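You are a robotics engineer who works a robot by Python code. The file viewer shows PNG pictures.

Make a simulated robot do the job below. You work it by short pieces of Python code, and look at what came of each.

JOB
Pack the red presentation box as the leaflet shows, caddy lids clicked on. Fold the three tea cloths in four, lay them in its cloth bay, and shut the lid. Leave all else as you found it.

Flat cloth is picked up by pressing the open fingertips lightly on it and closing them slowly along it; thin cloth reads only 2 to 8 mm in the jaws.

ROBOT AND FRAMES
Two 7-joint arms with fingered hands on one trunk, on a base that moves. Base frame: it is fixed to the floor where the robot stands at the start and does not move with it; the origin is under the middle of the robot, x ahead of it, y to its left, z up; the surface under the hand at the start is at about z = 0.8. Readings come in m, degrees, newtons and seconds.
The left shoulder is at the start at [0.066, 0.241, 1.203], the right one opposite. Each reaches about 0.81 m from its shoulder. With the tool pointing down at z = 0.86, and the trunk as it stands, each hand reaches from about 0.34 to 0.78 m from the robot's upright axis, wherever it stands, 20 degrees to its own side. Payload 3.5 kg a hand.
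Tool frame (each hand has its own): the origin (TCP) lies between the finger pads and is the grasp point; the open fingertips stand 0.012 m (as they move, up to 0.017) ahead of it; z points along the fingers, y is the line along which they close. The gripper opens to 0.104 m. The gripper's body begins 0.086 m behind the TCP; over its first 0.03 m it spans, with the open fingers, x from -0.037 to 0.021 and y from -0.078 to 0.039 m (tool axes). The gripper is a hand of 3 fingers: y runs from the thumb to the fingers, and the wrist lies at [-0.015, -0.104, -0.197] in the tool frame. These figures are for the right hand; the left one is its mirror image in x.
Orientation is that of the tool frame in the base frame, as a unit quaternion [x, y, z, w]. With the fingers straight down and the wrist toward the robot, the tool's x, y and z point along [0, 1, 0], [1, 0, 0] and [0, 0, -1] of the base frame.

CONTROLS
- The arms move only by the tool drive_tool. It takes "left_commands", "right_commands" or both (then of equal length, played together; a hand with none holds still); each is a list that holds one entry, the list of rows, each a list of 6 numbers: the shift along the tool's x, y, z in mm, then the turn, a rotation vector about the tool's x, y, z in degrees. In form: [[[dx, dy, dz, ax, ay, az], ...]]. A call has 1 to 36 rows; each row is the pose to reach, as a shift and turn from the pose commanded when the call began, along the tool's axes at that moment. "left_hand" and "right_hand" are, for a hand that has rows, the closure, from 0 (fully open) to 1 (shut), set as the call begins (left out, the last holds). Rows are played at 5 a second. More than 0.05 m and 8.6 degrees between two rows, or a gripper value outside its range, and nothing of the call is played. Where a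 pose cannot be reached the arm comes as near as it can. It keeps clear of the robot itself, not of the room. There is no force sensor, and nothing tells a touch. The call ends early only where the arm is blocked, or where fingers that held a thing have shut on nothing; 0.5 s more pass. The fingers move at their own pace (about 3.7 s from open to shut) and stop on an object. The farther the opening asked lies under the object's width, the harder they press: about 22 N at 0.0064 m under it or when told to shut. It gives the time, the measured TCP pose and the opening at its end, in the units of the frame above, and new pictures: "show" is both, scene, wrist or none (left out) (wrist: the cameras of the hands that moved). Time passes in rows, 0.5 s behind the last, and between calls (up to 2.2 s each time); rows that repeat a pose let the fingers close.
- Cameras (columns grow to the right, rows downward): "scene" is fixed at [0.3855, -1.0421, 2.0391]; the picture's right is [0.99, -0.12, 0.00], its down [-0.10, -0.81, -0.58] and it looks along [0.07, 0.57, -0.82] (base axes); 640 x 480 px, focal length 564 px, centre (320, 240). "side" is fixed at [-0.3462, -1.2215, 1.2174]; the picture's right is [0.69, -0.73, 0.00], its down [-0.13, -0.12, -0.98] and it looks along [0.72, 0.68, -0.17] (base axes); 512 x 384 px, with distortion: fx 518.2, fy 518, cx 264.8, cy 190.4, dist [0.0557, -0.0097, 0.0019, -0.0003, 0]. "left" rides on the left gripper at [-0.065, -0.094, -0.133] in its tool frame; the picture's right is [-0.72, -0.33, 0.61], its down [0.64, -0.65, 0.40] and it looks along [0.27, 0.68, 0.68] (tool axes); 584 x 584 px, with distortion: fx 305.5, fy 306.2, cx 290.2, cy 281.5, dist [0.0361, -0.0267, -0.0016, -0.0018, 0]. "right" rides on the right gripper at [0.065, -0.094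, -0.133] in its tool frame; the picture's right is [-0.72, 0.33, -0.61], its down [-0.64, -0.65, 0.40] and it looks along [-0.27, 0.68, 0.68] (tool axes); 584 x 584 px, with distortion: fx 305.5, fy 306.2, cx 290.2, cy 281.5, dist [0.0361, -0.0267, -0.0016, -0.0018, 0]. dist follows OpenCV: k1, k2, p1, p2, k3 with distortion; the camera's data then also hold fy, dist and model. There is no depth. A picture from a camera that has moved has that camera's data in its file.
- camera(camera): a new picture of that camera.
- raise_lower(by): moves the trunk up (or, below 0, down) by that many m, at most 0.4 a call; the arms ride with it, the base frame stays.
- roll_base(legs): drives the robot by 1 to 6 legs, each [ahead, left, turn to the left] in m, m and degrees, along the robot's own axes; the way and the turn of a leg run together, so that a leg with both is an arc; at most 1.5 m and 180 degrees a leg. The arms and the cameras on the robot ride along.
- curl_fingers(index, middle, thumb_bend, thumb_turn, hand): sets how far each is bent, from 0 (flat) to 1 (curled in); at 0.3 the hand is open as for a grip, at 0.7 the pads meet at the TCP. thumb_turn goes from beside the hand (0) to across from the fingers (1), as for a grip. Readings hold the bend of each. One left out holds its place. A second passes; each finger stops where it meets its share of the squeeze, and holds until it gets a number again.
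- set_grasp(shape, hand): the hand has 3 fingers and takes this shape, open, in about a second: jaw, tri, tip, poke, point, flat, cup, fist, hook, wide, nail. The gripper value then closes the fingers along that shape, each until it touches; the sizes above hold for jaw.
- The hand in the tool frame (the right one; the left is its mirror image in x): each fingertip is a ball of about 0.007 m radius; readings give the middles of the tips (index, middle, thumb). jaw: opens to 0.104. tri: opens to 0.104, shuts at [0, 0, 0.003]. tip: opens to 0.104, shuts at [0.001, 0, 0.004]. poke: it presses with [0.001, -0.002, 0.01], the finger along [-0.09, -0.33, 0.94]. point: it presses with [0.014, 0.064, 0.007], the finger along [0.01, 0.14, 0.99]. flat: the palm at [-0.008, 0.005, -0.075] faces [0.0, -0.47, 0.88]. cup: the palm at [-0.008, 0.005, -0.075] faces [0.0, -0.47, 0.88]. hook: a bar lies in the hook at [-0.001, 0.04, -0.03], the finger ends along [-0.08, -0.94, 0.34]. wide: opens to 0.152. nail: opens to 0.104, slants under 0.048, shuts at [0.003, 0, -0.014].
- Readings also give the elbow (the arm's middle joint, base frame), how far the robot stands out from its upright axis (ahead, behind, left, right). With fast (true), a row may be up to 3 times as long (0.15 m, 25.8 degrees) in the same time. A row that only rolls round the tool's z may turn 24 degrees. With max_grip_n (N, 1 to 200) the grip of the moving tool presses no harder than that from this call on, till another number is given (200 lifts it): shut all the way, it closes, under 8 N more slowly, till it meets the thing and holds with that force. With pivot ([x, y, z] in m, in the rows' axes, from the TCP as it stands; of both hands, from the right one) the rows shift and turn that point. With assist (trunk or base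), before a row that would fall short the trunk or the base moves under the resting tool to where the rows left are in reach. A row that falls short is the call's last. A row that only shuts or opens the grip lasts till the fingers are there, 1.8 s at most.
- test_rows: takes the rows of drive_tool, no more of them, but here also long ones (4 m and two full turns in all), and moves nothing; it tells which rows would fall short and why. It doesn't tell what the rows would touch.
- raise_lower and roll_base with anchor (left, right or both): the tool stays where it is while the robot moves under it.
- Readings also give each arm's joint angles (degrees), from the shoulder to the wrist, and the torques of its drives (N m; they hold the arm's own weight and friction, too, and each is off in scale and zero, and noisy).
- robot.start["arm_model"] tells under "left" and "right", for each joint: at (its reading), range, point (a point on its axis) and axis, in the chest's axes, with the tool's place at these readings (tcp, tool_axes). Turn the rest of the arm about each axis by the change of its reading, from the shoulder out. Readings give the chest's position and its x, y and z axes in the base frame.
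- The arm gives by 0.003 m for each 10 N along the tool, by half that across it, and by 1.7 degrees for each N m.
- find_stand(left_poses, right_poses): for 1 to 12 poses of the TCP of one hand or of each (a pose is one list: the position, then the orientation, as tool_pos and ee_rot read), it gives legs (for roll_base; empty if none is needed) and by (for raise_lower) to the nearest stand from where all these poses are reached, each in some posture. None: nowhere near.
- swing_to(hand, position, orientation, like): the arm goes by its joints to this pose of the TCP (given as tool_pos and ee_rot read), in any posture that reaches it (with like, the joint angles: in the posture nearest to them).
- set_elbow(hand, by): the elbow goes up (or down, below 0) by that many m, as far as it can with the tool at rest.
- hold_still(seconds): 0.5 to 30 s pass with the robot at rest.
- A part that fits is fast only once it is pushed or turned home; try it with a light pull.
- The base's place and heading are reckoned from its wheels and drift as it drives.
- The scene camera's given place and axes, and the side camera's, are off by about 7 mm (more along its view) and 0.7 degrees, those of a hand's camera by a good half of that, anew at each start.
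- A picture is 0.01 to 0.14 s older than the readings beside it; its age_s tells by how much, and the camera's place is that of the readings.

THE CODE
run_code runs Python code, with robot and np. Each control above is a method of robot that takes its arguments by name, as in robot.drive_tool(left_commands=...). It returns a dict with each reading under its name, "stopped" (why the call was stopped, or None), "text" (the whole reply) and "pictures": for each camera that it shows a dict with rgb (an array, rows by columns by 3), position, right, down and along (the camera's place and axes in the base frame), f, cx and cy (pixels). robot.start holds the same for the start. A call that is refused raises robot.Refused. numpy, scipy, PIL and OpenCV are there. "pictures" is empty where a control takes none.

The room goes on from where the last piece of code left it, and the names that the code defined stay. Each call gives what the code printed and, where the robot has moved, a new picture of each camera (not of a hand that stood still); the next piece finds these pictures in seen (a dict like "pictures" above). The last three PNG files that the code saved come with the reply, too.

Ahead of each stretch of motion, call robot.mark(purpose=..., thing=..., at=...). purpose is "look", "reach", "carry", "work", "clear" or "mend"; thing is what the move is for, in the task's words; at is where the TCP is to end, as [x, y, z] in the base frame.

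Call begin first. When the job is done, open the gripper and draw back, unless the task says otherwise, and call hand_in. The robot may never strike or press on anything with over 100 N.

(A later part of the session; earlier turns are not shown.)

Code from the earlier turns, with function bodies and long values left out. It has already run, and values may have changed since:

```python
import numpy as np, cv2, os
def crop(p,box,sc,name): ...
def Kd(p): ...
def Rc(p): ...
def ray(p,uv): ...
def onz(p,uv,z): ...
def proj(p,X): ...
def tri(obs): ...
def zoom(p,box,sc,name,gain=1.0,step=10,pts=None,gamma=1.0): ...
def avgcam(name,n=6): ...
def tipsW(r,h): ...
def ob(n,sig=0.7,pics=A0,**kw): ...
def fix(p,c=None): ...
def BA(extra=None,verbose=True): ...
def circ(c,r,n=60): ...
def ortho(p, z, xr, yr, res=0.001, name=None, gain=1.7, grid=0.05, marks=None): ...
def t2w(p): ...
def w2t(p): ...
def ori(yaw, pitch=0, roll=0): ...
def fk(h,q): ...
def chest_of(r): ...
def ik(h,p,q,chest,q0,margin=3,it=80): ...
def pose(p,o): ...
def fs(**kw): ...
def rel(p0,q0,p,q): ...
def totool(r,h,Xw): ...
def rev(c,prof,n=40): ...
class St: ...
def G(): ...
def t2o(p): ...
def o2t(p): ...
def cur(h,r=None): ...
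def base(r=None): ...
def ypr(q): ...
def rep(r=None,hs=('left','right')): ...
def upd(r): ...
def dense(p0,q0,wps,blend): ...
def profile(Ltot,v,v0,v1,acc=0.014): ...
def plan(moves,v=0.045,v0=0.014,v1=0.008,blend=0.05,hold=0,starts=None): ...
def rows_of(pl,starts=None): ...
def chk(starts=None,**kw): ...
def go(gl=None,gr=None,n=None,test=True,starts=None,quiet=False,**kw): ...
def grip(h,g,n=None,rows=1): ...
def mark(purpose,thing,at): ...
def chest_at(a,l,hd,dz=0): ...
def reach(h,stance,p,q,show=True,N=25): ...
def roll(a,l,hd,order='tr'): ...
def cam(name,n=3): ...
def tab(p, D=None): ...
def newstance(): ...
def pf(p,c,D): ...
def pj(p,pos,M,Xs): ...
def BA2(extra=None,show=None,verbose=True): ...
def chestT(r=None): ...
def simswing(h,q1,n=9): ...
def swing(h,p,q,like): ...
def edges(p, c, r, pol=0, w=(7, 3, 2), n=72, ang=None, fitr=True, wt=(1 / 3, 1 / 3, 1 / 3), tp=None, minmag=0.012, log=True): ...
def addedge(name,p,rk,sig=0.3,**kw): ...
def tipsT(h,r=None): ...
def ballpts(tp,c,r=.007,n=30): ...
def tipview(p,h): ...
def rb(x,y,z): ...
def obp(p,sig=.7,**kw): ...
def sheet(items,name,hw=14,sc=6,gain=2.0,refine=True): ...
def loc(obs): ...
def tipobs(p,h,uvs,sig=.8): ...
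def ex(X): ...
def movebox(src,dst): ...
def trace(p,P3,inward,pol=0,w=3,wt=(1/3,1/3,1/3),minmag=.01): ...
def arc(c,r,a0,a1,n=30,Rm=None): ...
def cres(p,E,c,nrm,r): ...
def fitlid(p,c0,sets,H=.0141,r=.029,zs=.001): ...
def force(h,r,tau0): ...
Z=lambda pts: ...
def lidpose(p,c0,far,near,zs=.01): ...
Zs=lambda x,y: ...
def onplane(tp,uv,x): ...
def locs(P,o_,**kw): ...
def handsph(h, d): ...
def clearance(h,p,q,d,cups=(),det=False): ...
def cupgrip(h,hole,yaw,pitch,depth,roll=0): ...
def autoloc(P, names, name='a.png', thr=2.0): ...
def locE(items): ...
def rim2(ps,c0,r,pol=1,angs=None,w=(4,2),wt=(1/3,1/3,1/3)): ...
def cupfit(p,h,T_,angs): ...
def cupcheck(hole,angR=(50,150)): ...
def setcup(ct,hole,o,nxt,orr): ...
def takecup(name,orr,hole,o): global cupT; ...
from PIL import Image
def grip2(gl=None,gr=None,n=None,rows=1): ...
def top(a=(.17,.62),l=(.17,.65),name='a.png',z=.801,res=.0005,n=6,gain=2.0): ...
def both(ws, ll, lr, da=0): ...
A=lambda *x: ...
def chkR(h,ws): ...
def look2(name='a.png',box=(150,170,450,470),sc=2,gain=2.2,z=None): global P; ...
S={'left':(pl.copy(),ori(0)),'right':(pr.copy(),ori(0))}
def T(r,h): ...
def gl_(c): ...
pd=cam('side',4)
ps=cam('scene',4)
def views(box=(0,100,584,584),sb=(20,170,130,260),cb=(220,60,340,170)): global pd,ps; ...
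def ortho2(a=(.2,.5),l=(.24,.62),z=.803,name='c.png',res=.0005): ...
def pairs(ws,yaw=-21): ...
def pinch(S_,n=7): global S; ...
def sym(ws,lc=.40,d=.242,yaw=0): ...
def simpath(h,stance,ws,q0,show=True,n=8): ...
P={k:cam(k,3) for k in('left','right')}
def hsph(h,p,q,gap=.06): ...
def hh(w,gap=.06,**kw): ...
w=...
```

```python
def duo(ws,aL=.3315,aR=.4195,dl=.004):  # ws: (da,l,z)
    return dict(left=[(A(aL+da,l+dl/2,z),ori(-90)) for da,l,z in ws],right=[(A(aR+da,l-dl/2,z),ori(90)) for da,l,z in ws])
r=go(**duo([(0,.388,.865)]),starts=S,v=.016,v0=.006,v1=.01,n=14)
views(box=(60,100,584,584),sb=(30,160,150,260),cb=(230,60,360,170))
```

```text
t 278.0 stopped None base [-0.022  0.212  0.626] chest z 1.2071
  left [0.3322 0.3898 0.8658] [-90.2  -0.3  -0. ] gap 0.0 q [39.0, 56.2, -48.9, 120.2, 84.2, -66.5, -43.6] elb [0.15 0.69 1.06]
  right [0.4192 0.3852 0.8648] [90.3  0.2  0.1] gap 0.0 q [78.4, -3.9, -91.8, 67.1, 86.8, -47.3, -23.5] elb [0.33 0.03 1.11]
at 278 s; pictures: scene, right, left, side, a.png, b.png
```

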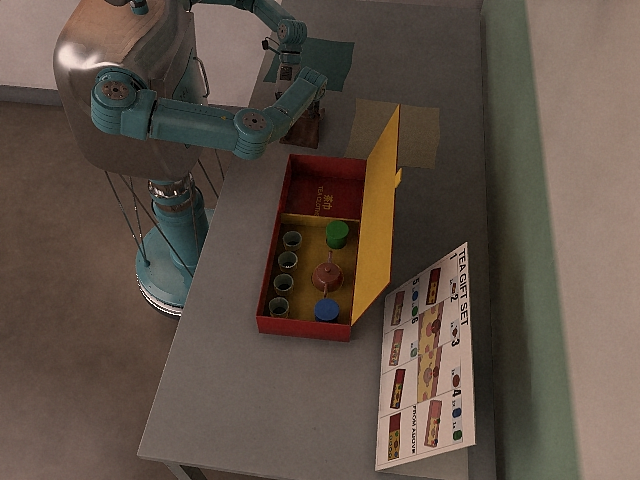

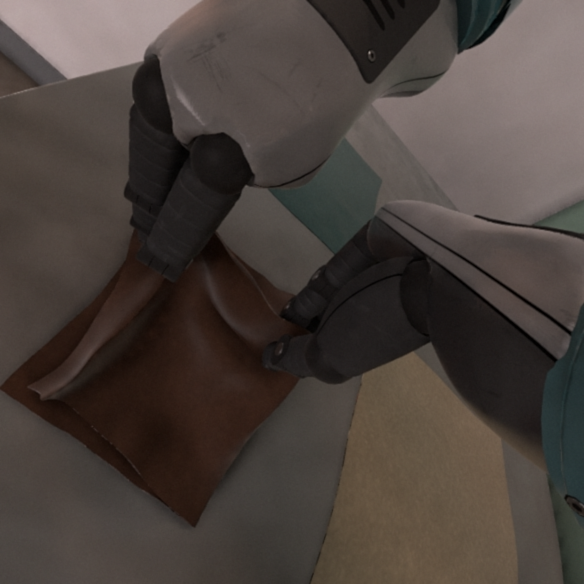

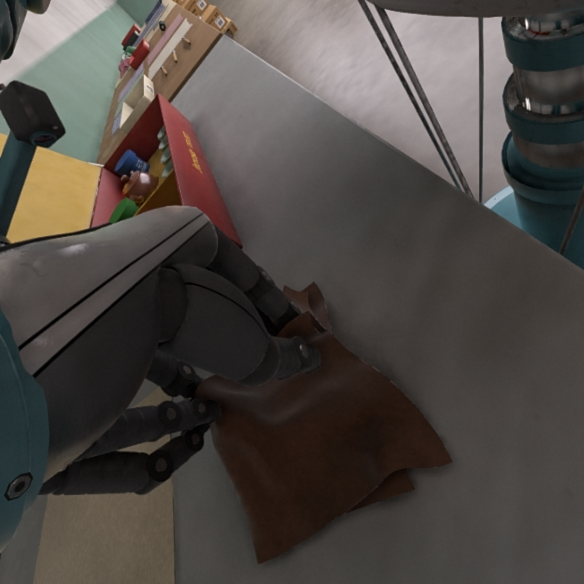

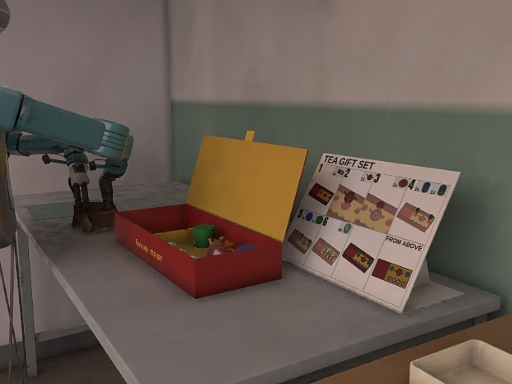

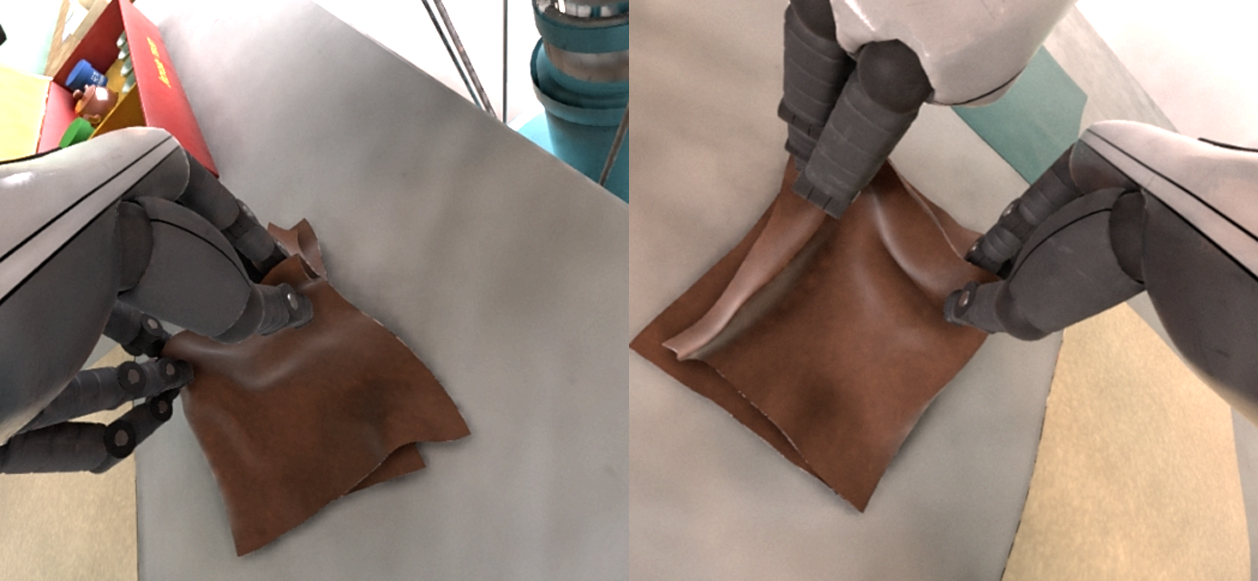

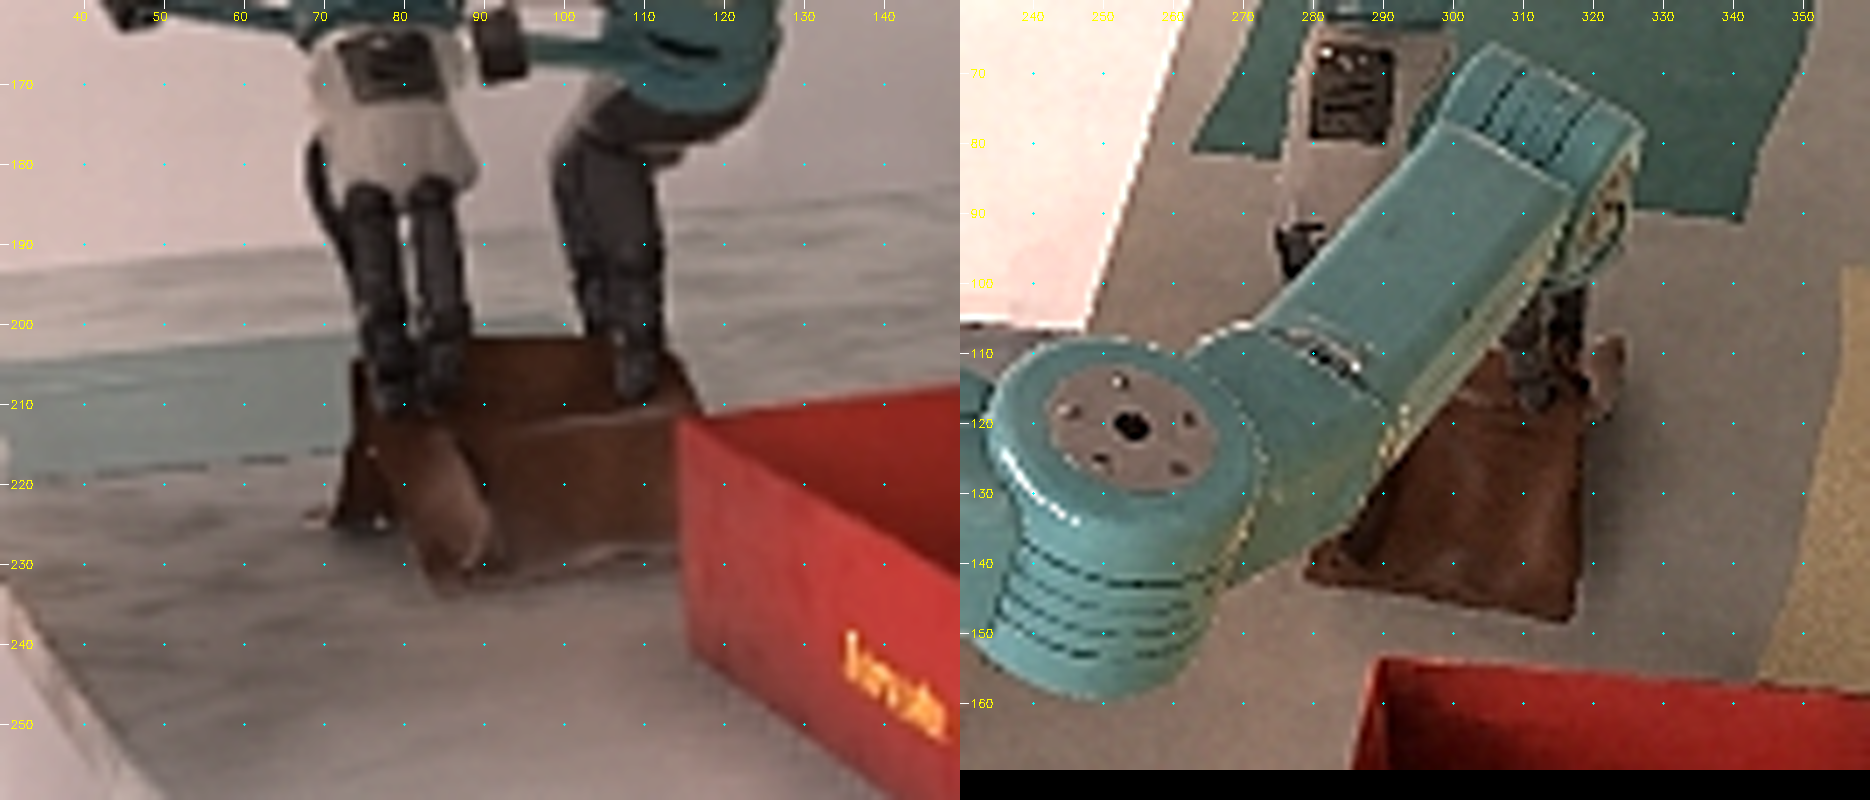

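```python
mark('carry','brown tea cloth',(.495,.065,.832))
w=duo([(0,.388,.925),(.05,.33,.975),(.105,.26,.985)]); chk(**w)
r=go(**w,v=.028,v0=.01,v1=.008,blend=.04)
views(box=(60,100,584,584),sb=(60,130,180,250),cb=(250,70,380,190))
```

```text
rows 9 every row is in reach
left fingertips at the last pose, as now bent (base frame): [[0.48, 0.153, 0.981], [0.493, 0.151, 0.98], [0.488, 0.169, 0.98]]
right fingertips at the last pose, as now bent (base frame): [[0.566, 0.136, 0.981], [0.58, 0.133, 0.981], [0.566, 0.119, 0.981]]
t 280.6 stopped None base [-0.022  0.212  0.626] chest z 1.2081
  left [0.4363 0.2622 0.9851] [-90.    0.2   0.1] gap 0.0 q [66.8, 26.5, -52.6, 99.2, 83.7, -82.2, -29.9] elb [0.29 0.57 1.08]
  right [0.5242 0.2579 0.9849] [89.8 -0.1 -0. ] gap 0.0 q [88.2, 10.0, -78.0, 62.9, 101.0, -66.2, -41.8] elb [ 0.35 -0.05  1.16]
at 281 s; pictures: scene, right, left, side, a.png, b.png
```

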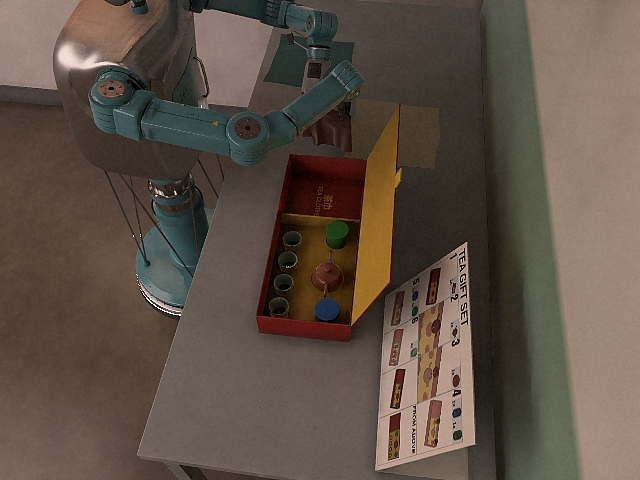

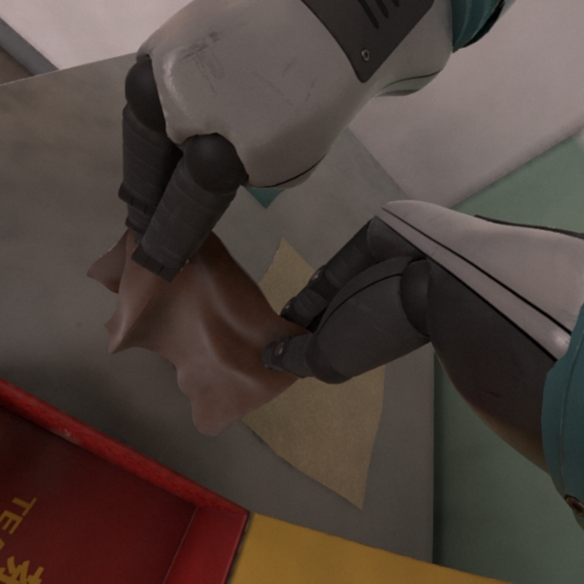

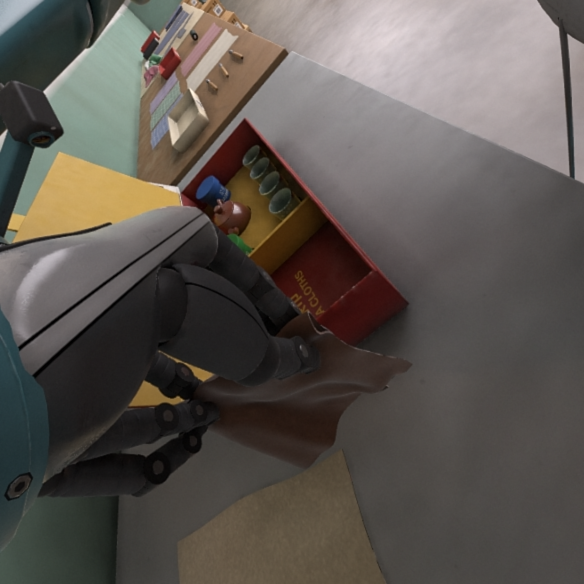

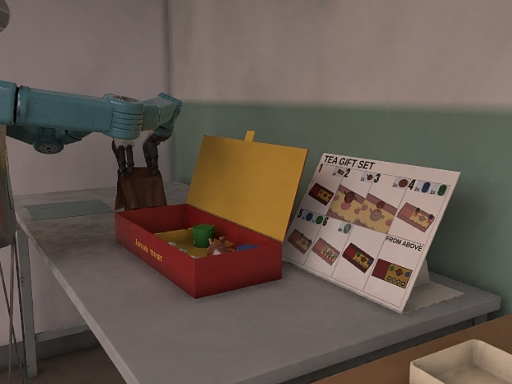

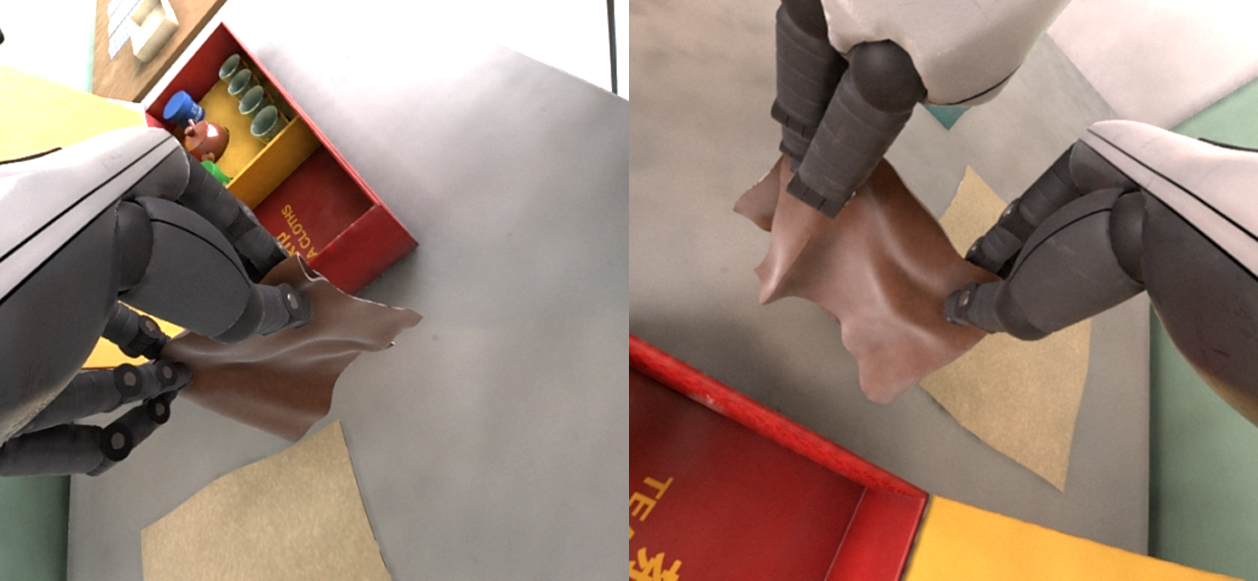

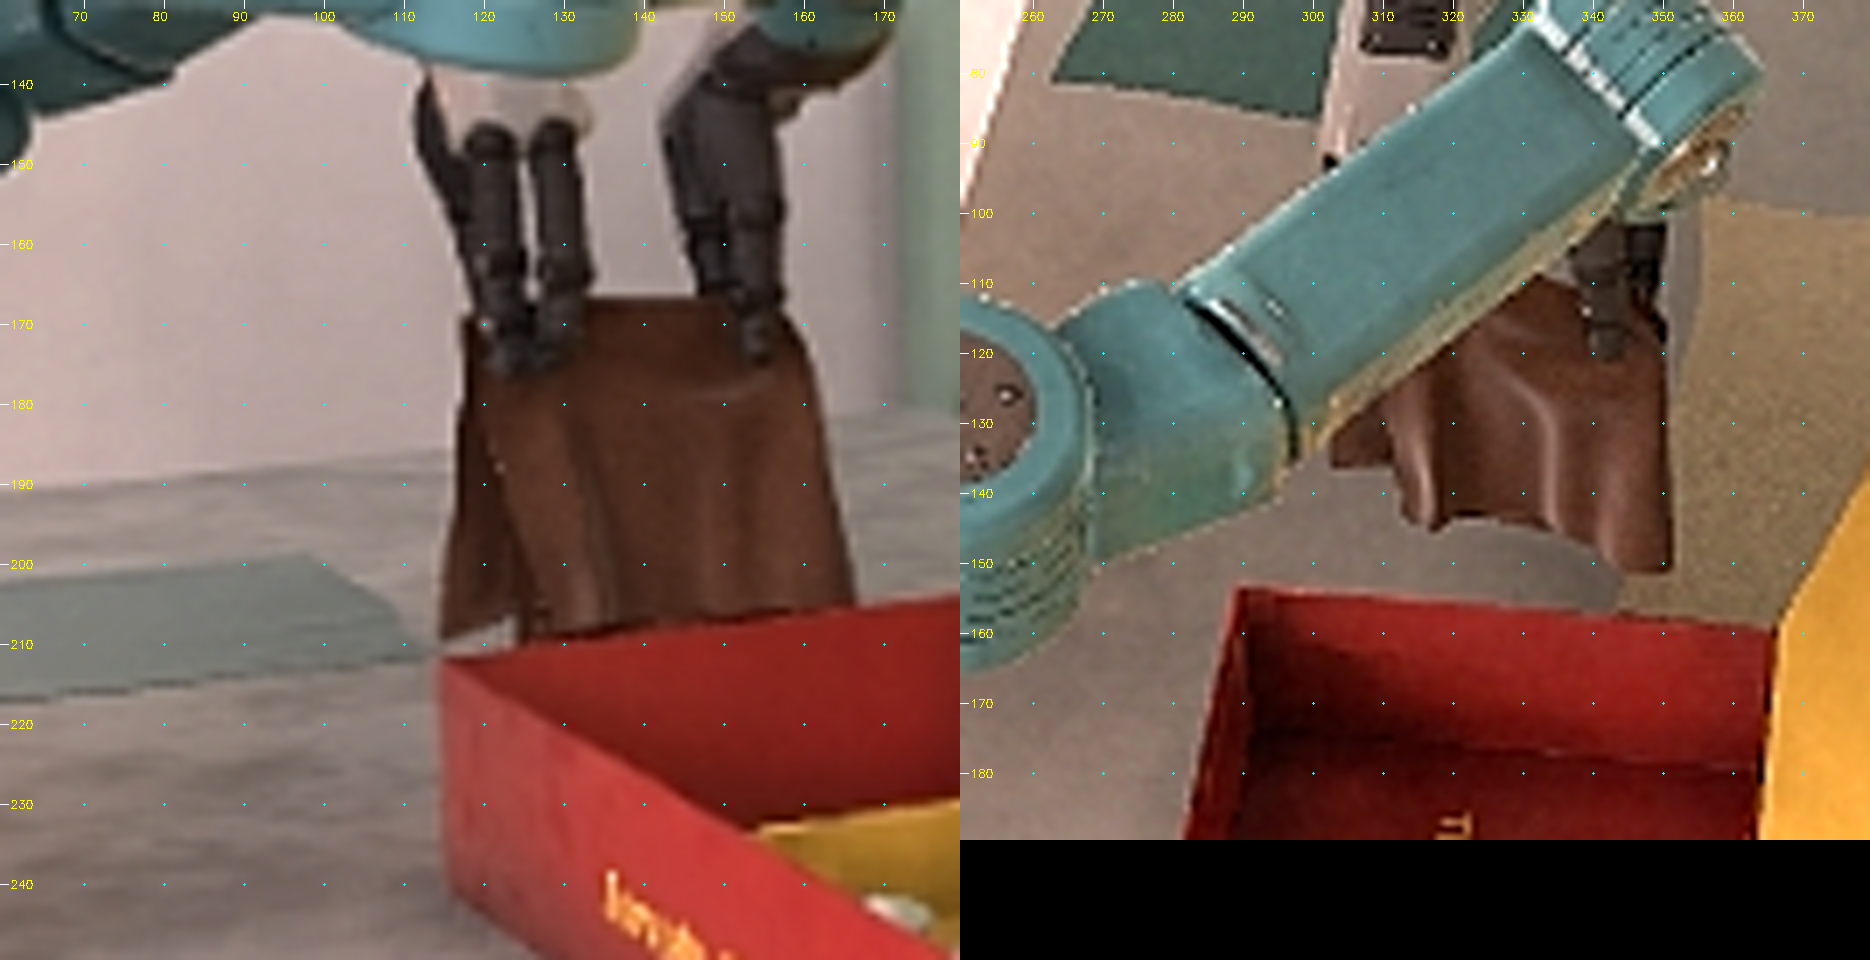

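```python
tl,tr_=tab(P['left']),tab(P['right'])
print('far right',tri([(tr_,(210,436)),(tab(ps),(347,151.5))]))
print('near left',tri([(tl,(411,366)),(tab(pd),(114.5,209.5)),(tab(ps),(302,136.5))]))
print('near right',tri([(tr_,(110,354)),(tab(ps),(317,145.5))]))
def boxclear(h,p,q,gap=0.0):
    X,rr=hsph(h,p,q,gap); out=[]
    def dbox(lo,hi): return (np.linalg.norm(np.maximum(np.maximum(A(*lo)-X,X-A(*hi)),0),axis=1)-rr).min()
    return dict(left=dbox((.384,.183,.8),(.605,.189,.886)),div=dbox((.39,-.012,.8),(.603,-.003,.86)),front=dbox((.384,-.33,.8),(.393,.189,.886)),back=dbox((.60,-.33,.8),(.61,.189,.886)),
                lid=min((-(X[:,0]-.603-.003)*.951+(X[:,2]-.886)*.309-rr)[(X[:,2]>.87)&(X[:,1]<.25)],default=9))
for l,z,g in((.15,.95,0),(.125,.905,0),(.09,.86,0),(.062,.835,0),(.062,.835,.022),(.058,.845,.022)):
    print(l,z,g,[{k:round(float(v),3) for k,v in boxclear(h,A(a,l,z),ori(y),g).items()} for h,a,y in(('left',.452,-90),('right',.54,90))])
```

```text
far right (array([0.54681264, 0.21573387, 0.88463284]), [array([-2.5,  0.4]), array([ 0.5, -0.4])])
near left (array([0.40835714, 0.26985212, 0.87291943]), [array([ 0.8, -2.2]), array([0.1, 0.4]), array([ 0.5, -0.5])])
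near right (array([0.45780182, 0.22730694, 0.88314705]), [array([-0.1, -0. ]), array([ 0., -0.])])
0.15 0.95 0 [{'left': 0.058, 'div': 0.161, 'front': 0.072, 'back': 0.142, 'lid': 0.147}, {'left': 0.057, 'div': 0.162, 'front': 0.145, 'back': 0.069, 'lid': 0.063}]
0.125 0.905 0 [{'left': 0.045, 'div': 0.119, 'front': 0.047, 'back': 0.13, 'lid': 0.133}, {'left': 0.045, 'div': 0.114, 'front': 0.134, 'back': 0.043, 'lid': 0.049}]
0.09 0.86 0 [{'left': 0.036, 'div': 0.065, 'front': 0.04, 'back': 0.123, 'lid': 0.125}, {'left': 0.049, 'div': 0.057, 'front': 0.114, 'back': 0.036, 'lid': 0.041}]
0.062 0.835 0 [{'left': 0.049, 'div': 0.03, 'front': 0.04, 'back': 0.117, 'lid': 0.122}, {'left': 0.064, 'div': 0.023, 'front': 0.095, 'back': 0.033, 'lid': 0.039}]
0.062 0.835 0.022 [{'left': 0.049, 'div': 0.02, 'front': 0.04, 'back': 0.117, 'lid': 0.122}, {'left': 0.064, 'div': 0.022, 'front': 0.095, 'back': 0.033, 'lid': 0.039}]
0.058 0.845 0.022 [{'left': 0.056, 'div': 0.021, 'front': 0.04, 'back': 0.12, 'lid': 0.12}, {'left': 0.071, 'div': 0.022, 'front': 0.103, 'back': 0.035, 'lid': 0.037}]
at 281 s; pictures: none, as the robot has not moved
```

```python
w=duo([(.119,.20,.966),(.121,.15,.95),(.121,.118,.905),(.121,.092,.868)]); chk(**w)
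r=go(**w,v=.022,v0=.01,v1=.008,blend=.025)
views(box=(60,100,584,584),sb=(90,150,210,270),cb=(260,110,390,230))
```

```text
rows 8 every row is in reach
left fingertips at the last pose, as now bent (base frame): [[0.456, -0.014, 0.863], [0.469, -0.016, 0.862], [0.464, 0.002, 0.863]]
right fingertips at the last pose, as now bent (base frame): [[0.542, -0.031, 0.864], [0.556, -0.033, 0.864], [0.542, -0.047, 0.864]]
t 284.3 stopped None base [-0.022  0.212  0.626] chest z 1.2076
  left [0.4519 0.0942 0.8674] [-90.3   0.    0. ] gap 0.0 q [64.3, -1.5, -65.6, 66.6, 70.7, -65.6, -36.0] elb [0.3  0.42 1.05]
  right [0.5402 0.0904 0.8677] [89.8 -0.1 -0. ] gap 0.0 q [75.4, 28.2, -76.9, 61.9, 105.6, -64.8, -66.2] elb [ 0.31 -0.14  1.11]
at 284 s; pictures: scene, right, left, side, a.png, b.png
```

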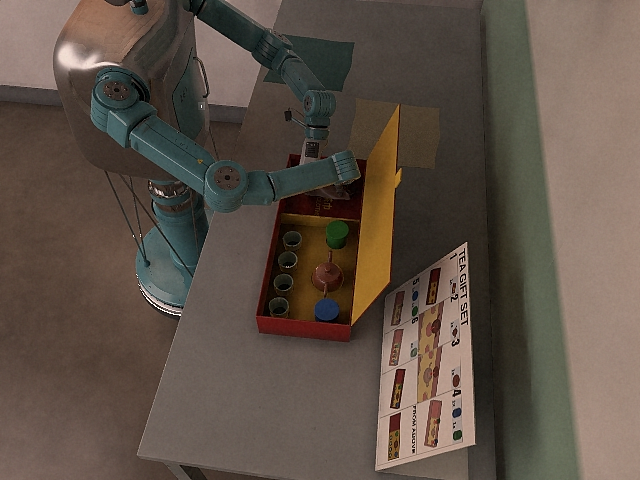

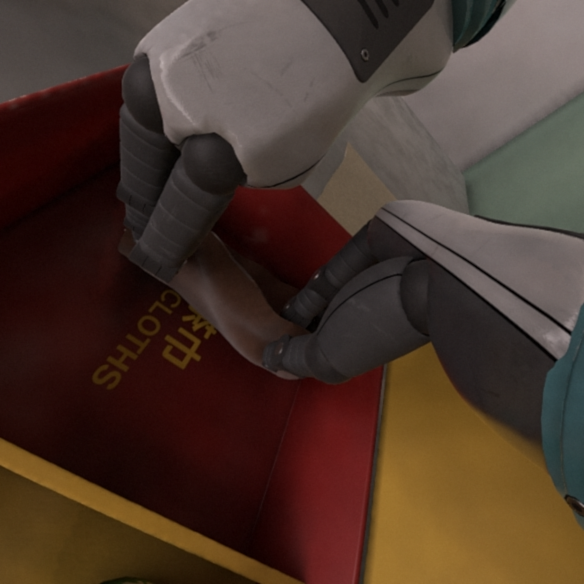

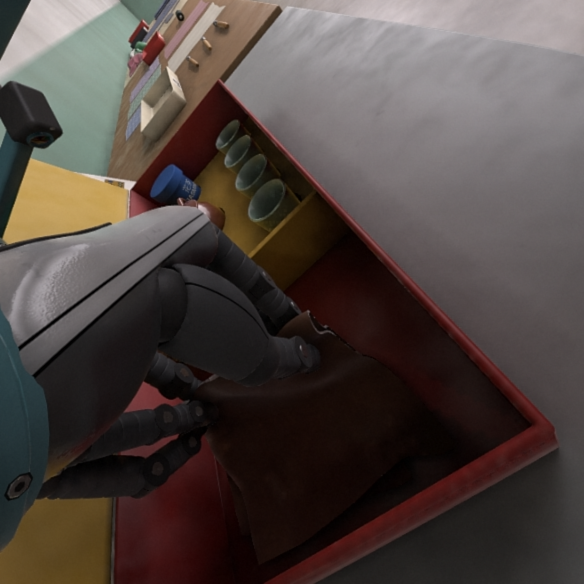

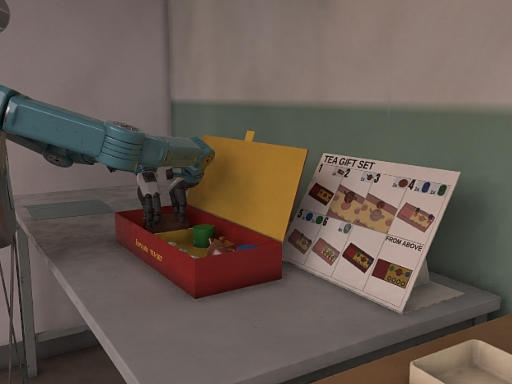

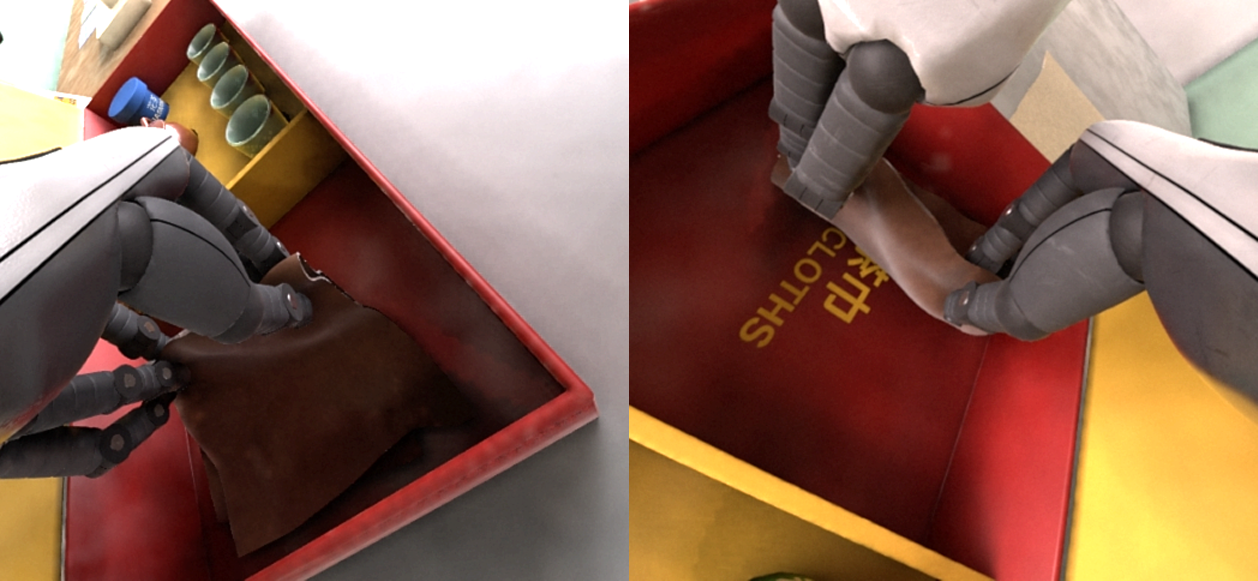

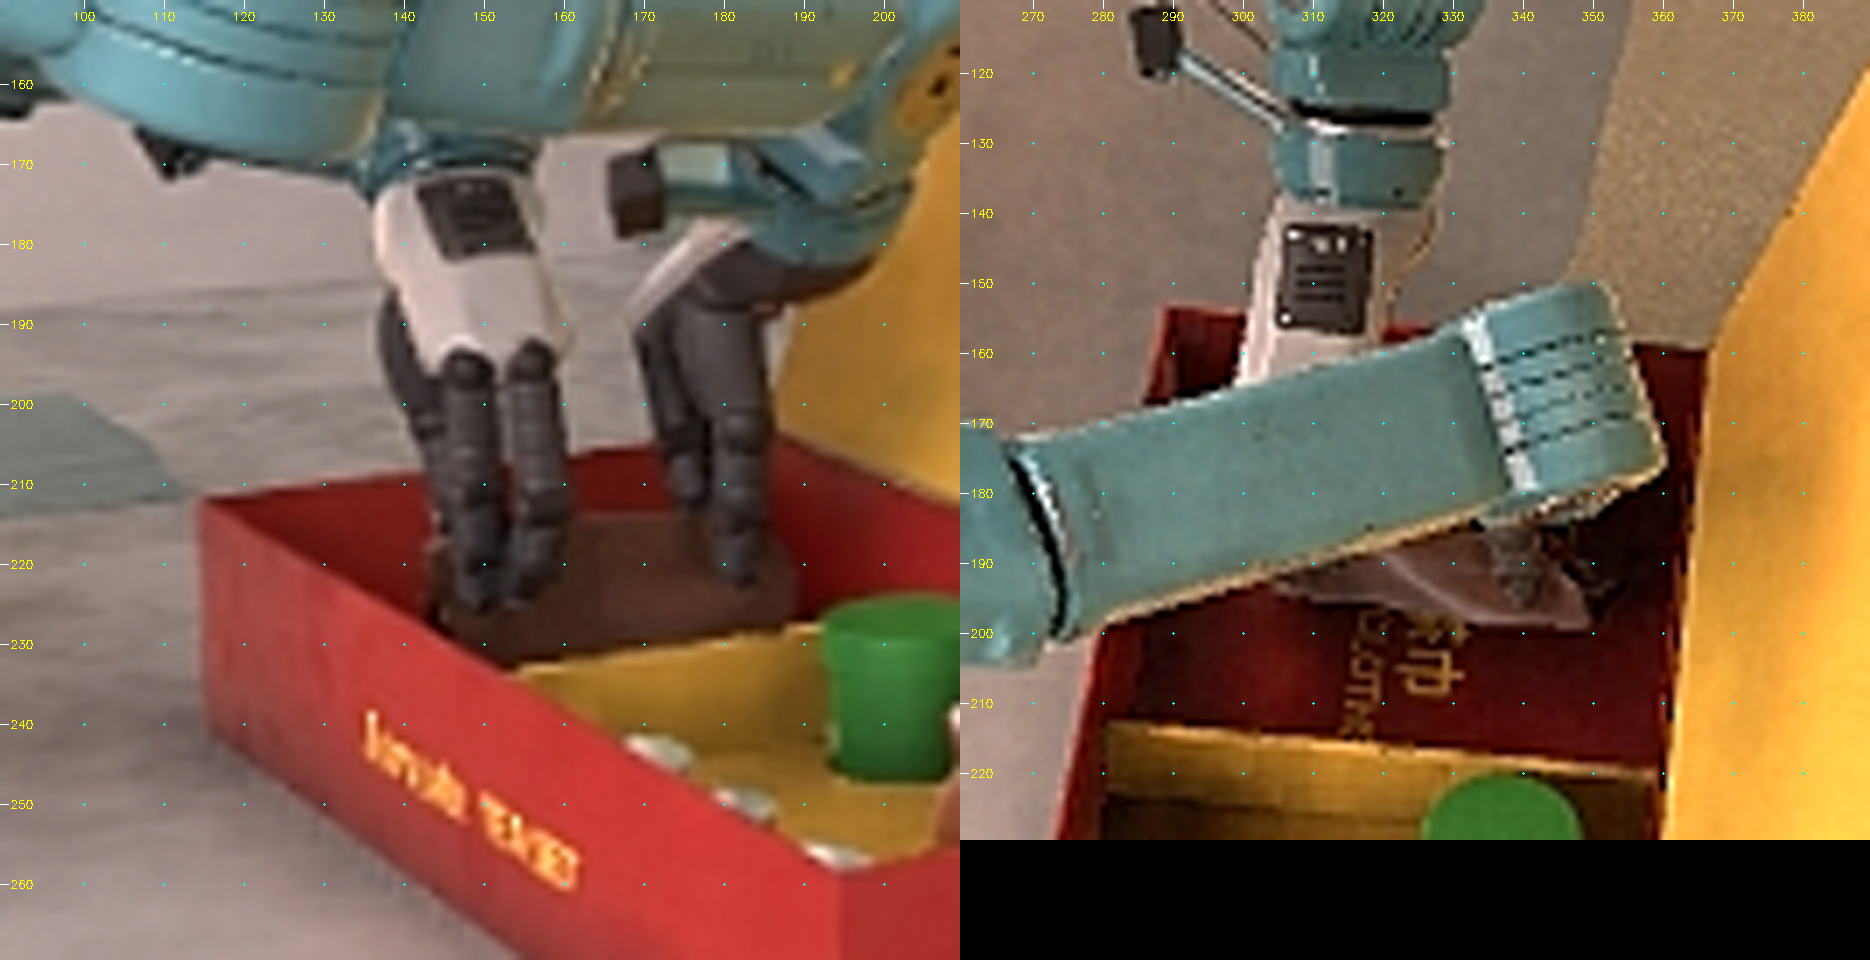

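```python
w=duo([(.121,.072,.85),(.121,.056,.833)])
r=go(**w,v=.014,v0=.008,v1=.006,blend=.02)
P={k:cam(k,8) for k in('left','right')}
zoom(P['left'],(150,250,560,584),3,'a.png',gain=5.0,gamma=.8,step=0)
zoom(P['right'],(60,150,400,440),3,'b.png',gain=3.5,gamma=.8,step=0);
```

```text
t 285.8 stopped None base [-0.022  0.212  0.626] chest z 1.2081
  left [0.4524 0.058  0.833 ] [-89.9   0.1  -0.1] gap 0.0 q [69.2, -8.1, -79.3, 52.8, 81.9, -53.6, -39.3] elb [0.3  0.39 1.07]
  right [0.5408 0.0541 0.8327] [90.1  0.2  0.1] gap 0.0 q [71.7, 29.3, -75.7, 55.9, 107.5, -65.3, -75.3] elb [ 0.3  -0.15  1.09]
at 286 s; pictures: scene, right, left, side, a.png, b.png
```

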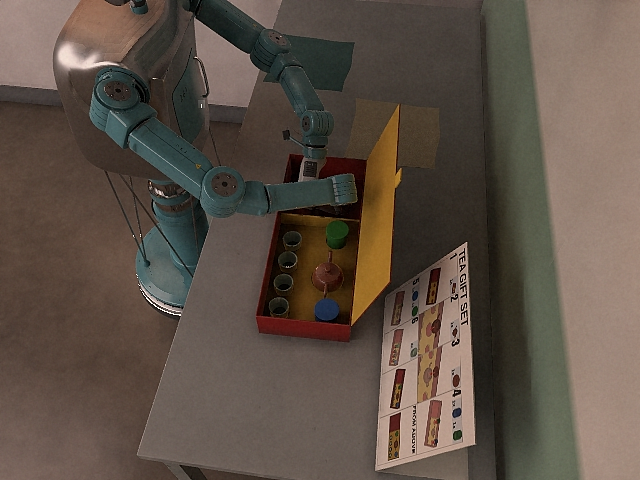

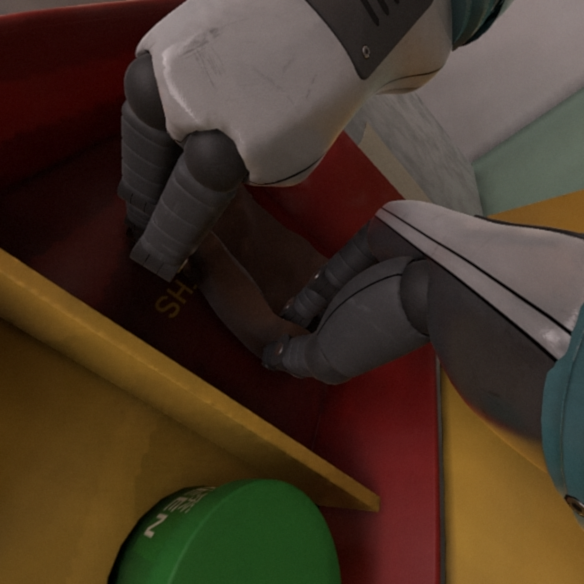

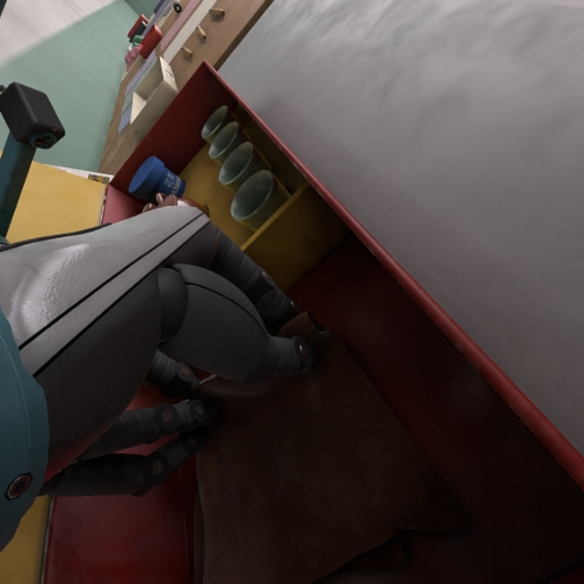

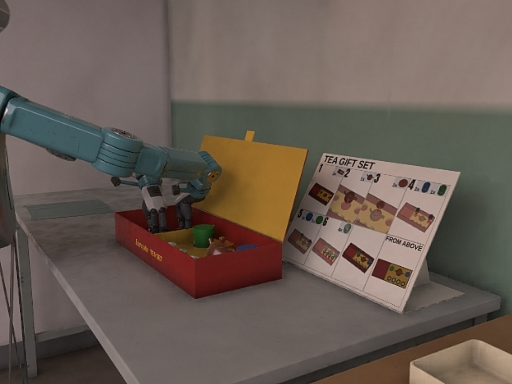

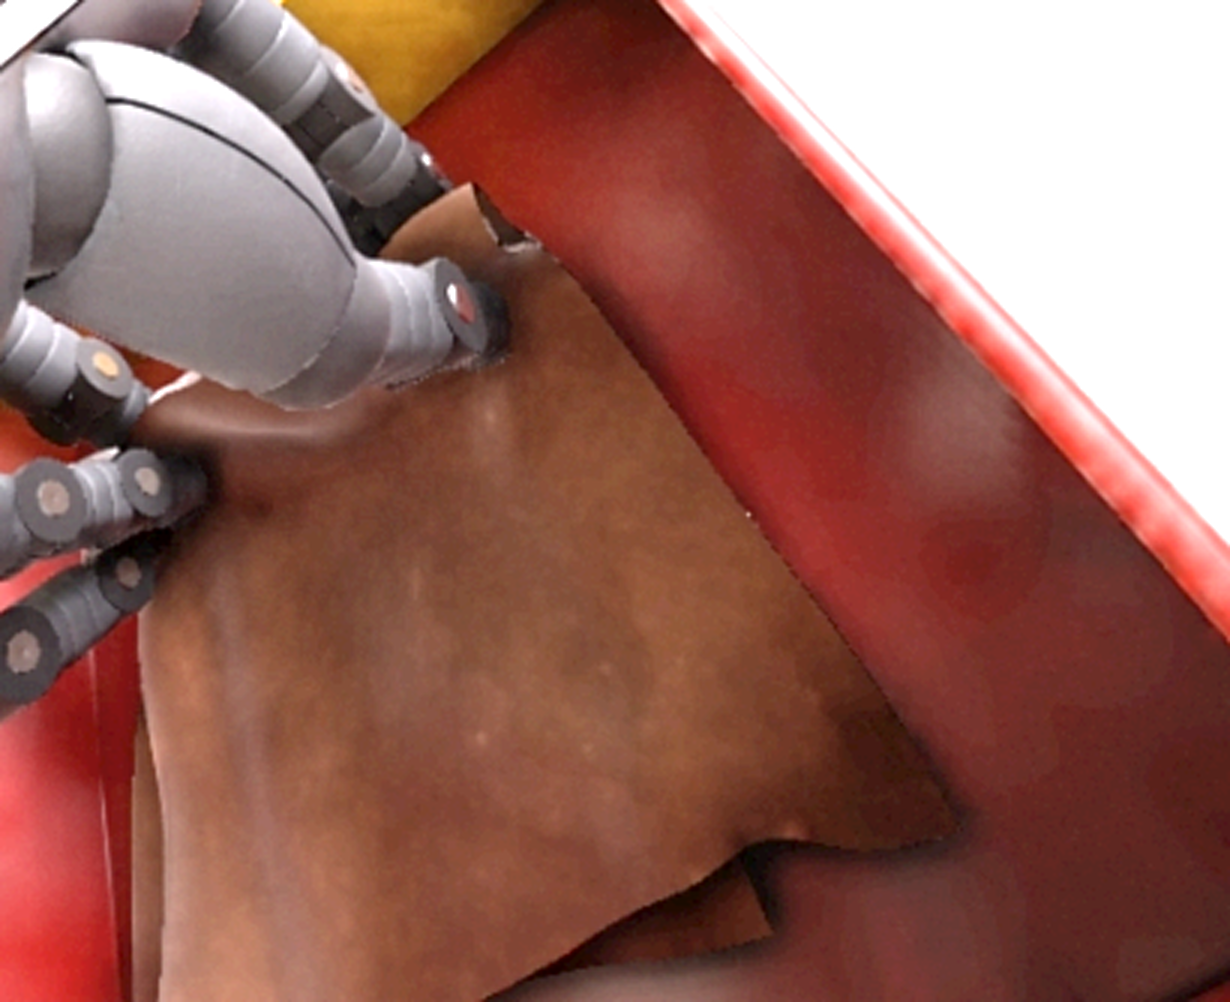

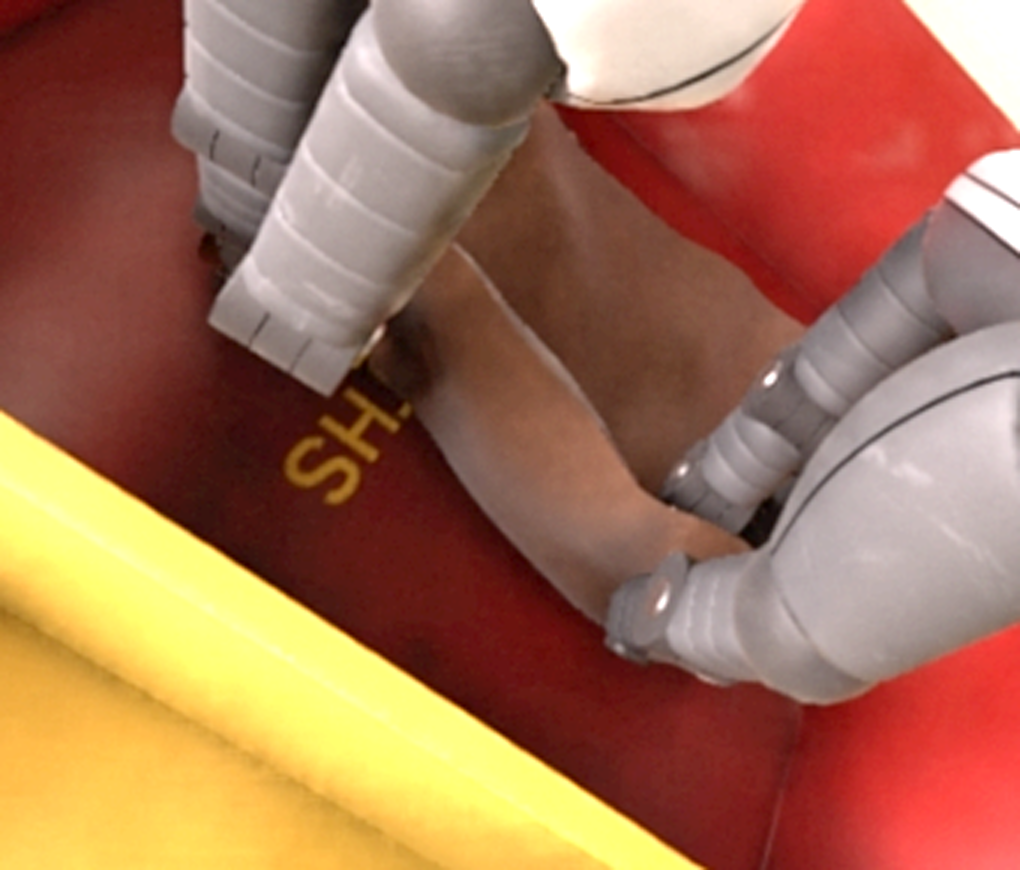

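```python
mark('clear','brown tea cloth',(.495,.10,.96))
r=grip2(.76,.76)
w=dict(left=[(A(.4525,.054,.862),ori(-90)),(A(.4525,.06,.92),ori(-88)),(A(.45,.14,.955),ori(-70))],right=[(A(.5405,.050,.862),ori(90)),(A(.538,.05,.92),ori(88)),(A(.525,.02,.955),ori(70))])
print(hh(w,gap=.025))
r=go(**w,v=.035,v0=.01,v1=.012,blend=.025)
P={k:cam(k,8) for k in('left','right')}
def bay(name='a.png',z=.81):
    i=[ortho(tab(P[k]),z,(.37,.63),(-.03,.21),.0004,None,gain=g,grid=.02) for k,g in(('left',4.5),('right',3.5))]
    Image.fromarray(np.hstack(i)).save(name)
bay()
```

```text
t 287.2 stopped None base [-0.022  0.212  0.626] chest z 1.2081
  left [0.452  0.0582 0.8327] [-89.8   0.1  -0.1] gap 0.0267 q [69.2, -7.9, -79.3, 53.1, 81.8, -53.5, -39.1] elb [0.3  0.39 1.07]
  right [0.5409 0.0541 0.8328] [90.1  0.2  0. ] gap 0.0269 q [71.8, 29.3, -75.7, 55.9, 107.5, -65.3, -75.4] elb [ 0.3  -0.15  1.09]
  tips [[-0.0057, 0.0194, 0.0039], [0.0105, 0.0206, 0.0039], [-0.0009, -0.0209, 0.0031]] [0.6, 0.61, 0.6, 1.0]
  tips [[0.0059, 0.0188, 0.0046], [-0.0106, 0.0199, 0.0042], [0.0003, -0.0204, 0.0035]] [0.61, 0.6, 0.59, 1.0]
[0.031 0.03  0.029 0.023 0.031 0.03  0.035 0.039]
t 289.4 stopped None base [-0.022  0.212  0.626] chest z 1.2066
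  left [0.4507 0.1394 0.9552] [-69.8   0.    0.1] gap 0.0267 q [84.8, 14.6, -83.9, 92.2, 73.6, -56.6, 7.1] elb [0.33 0.51 1.14]
  right [0.5252 0.0204 0.955 ] [70.2  0.  -0.1] gap 0.0269 q [81.8, 48.0, -76.4, 86.3, 101.3, -60.6, -38.0] elb [ 0.27 -0.23  1.15]
at 289 s; pictures: scene, right, left, side, a.png
```

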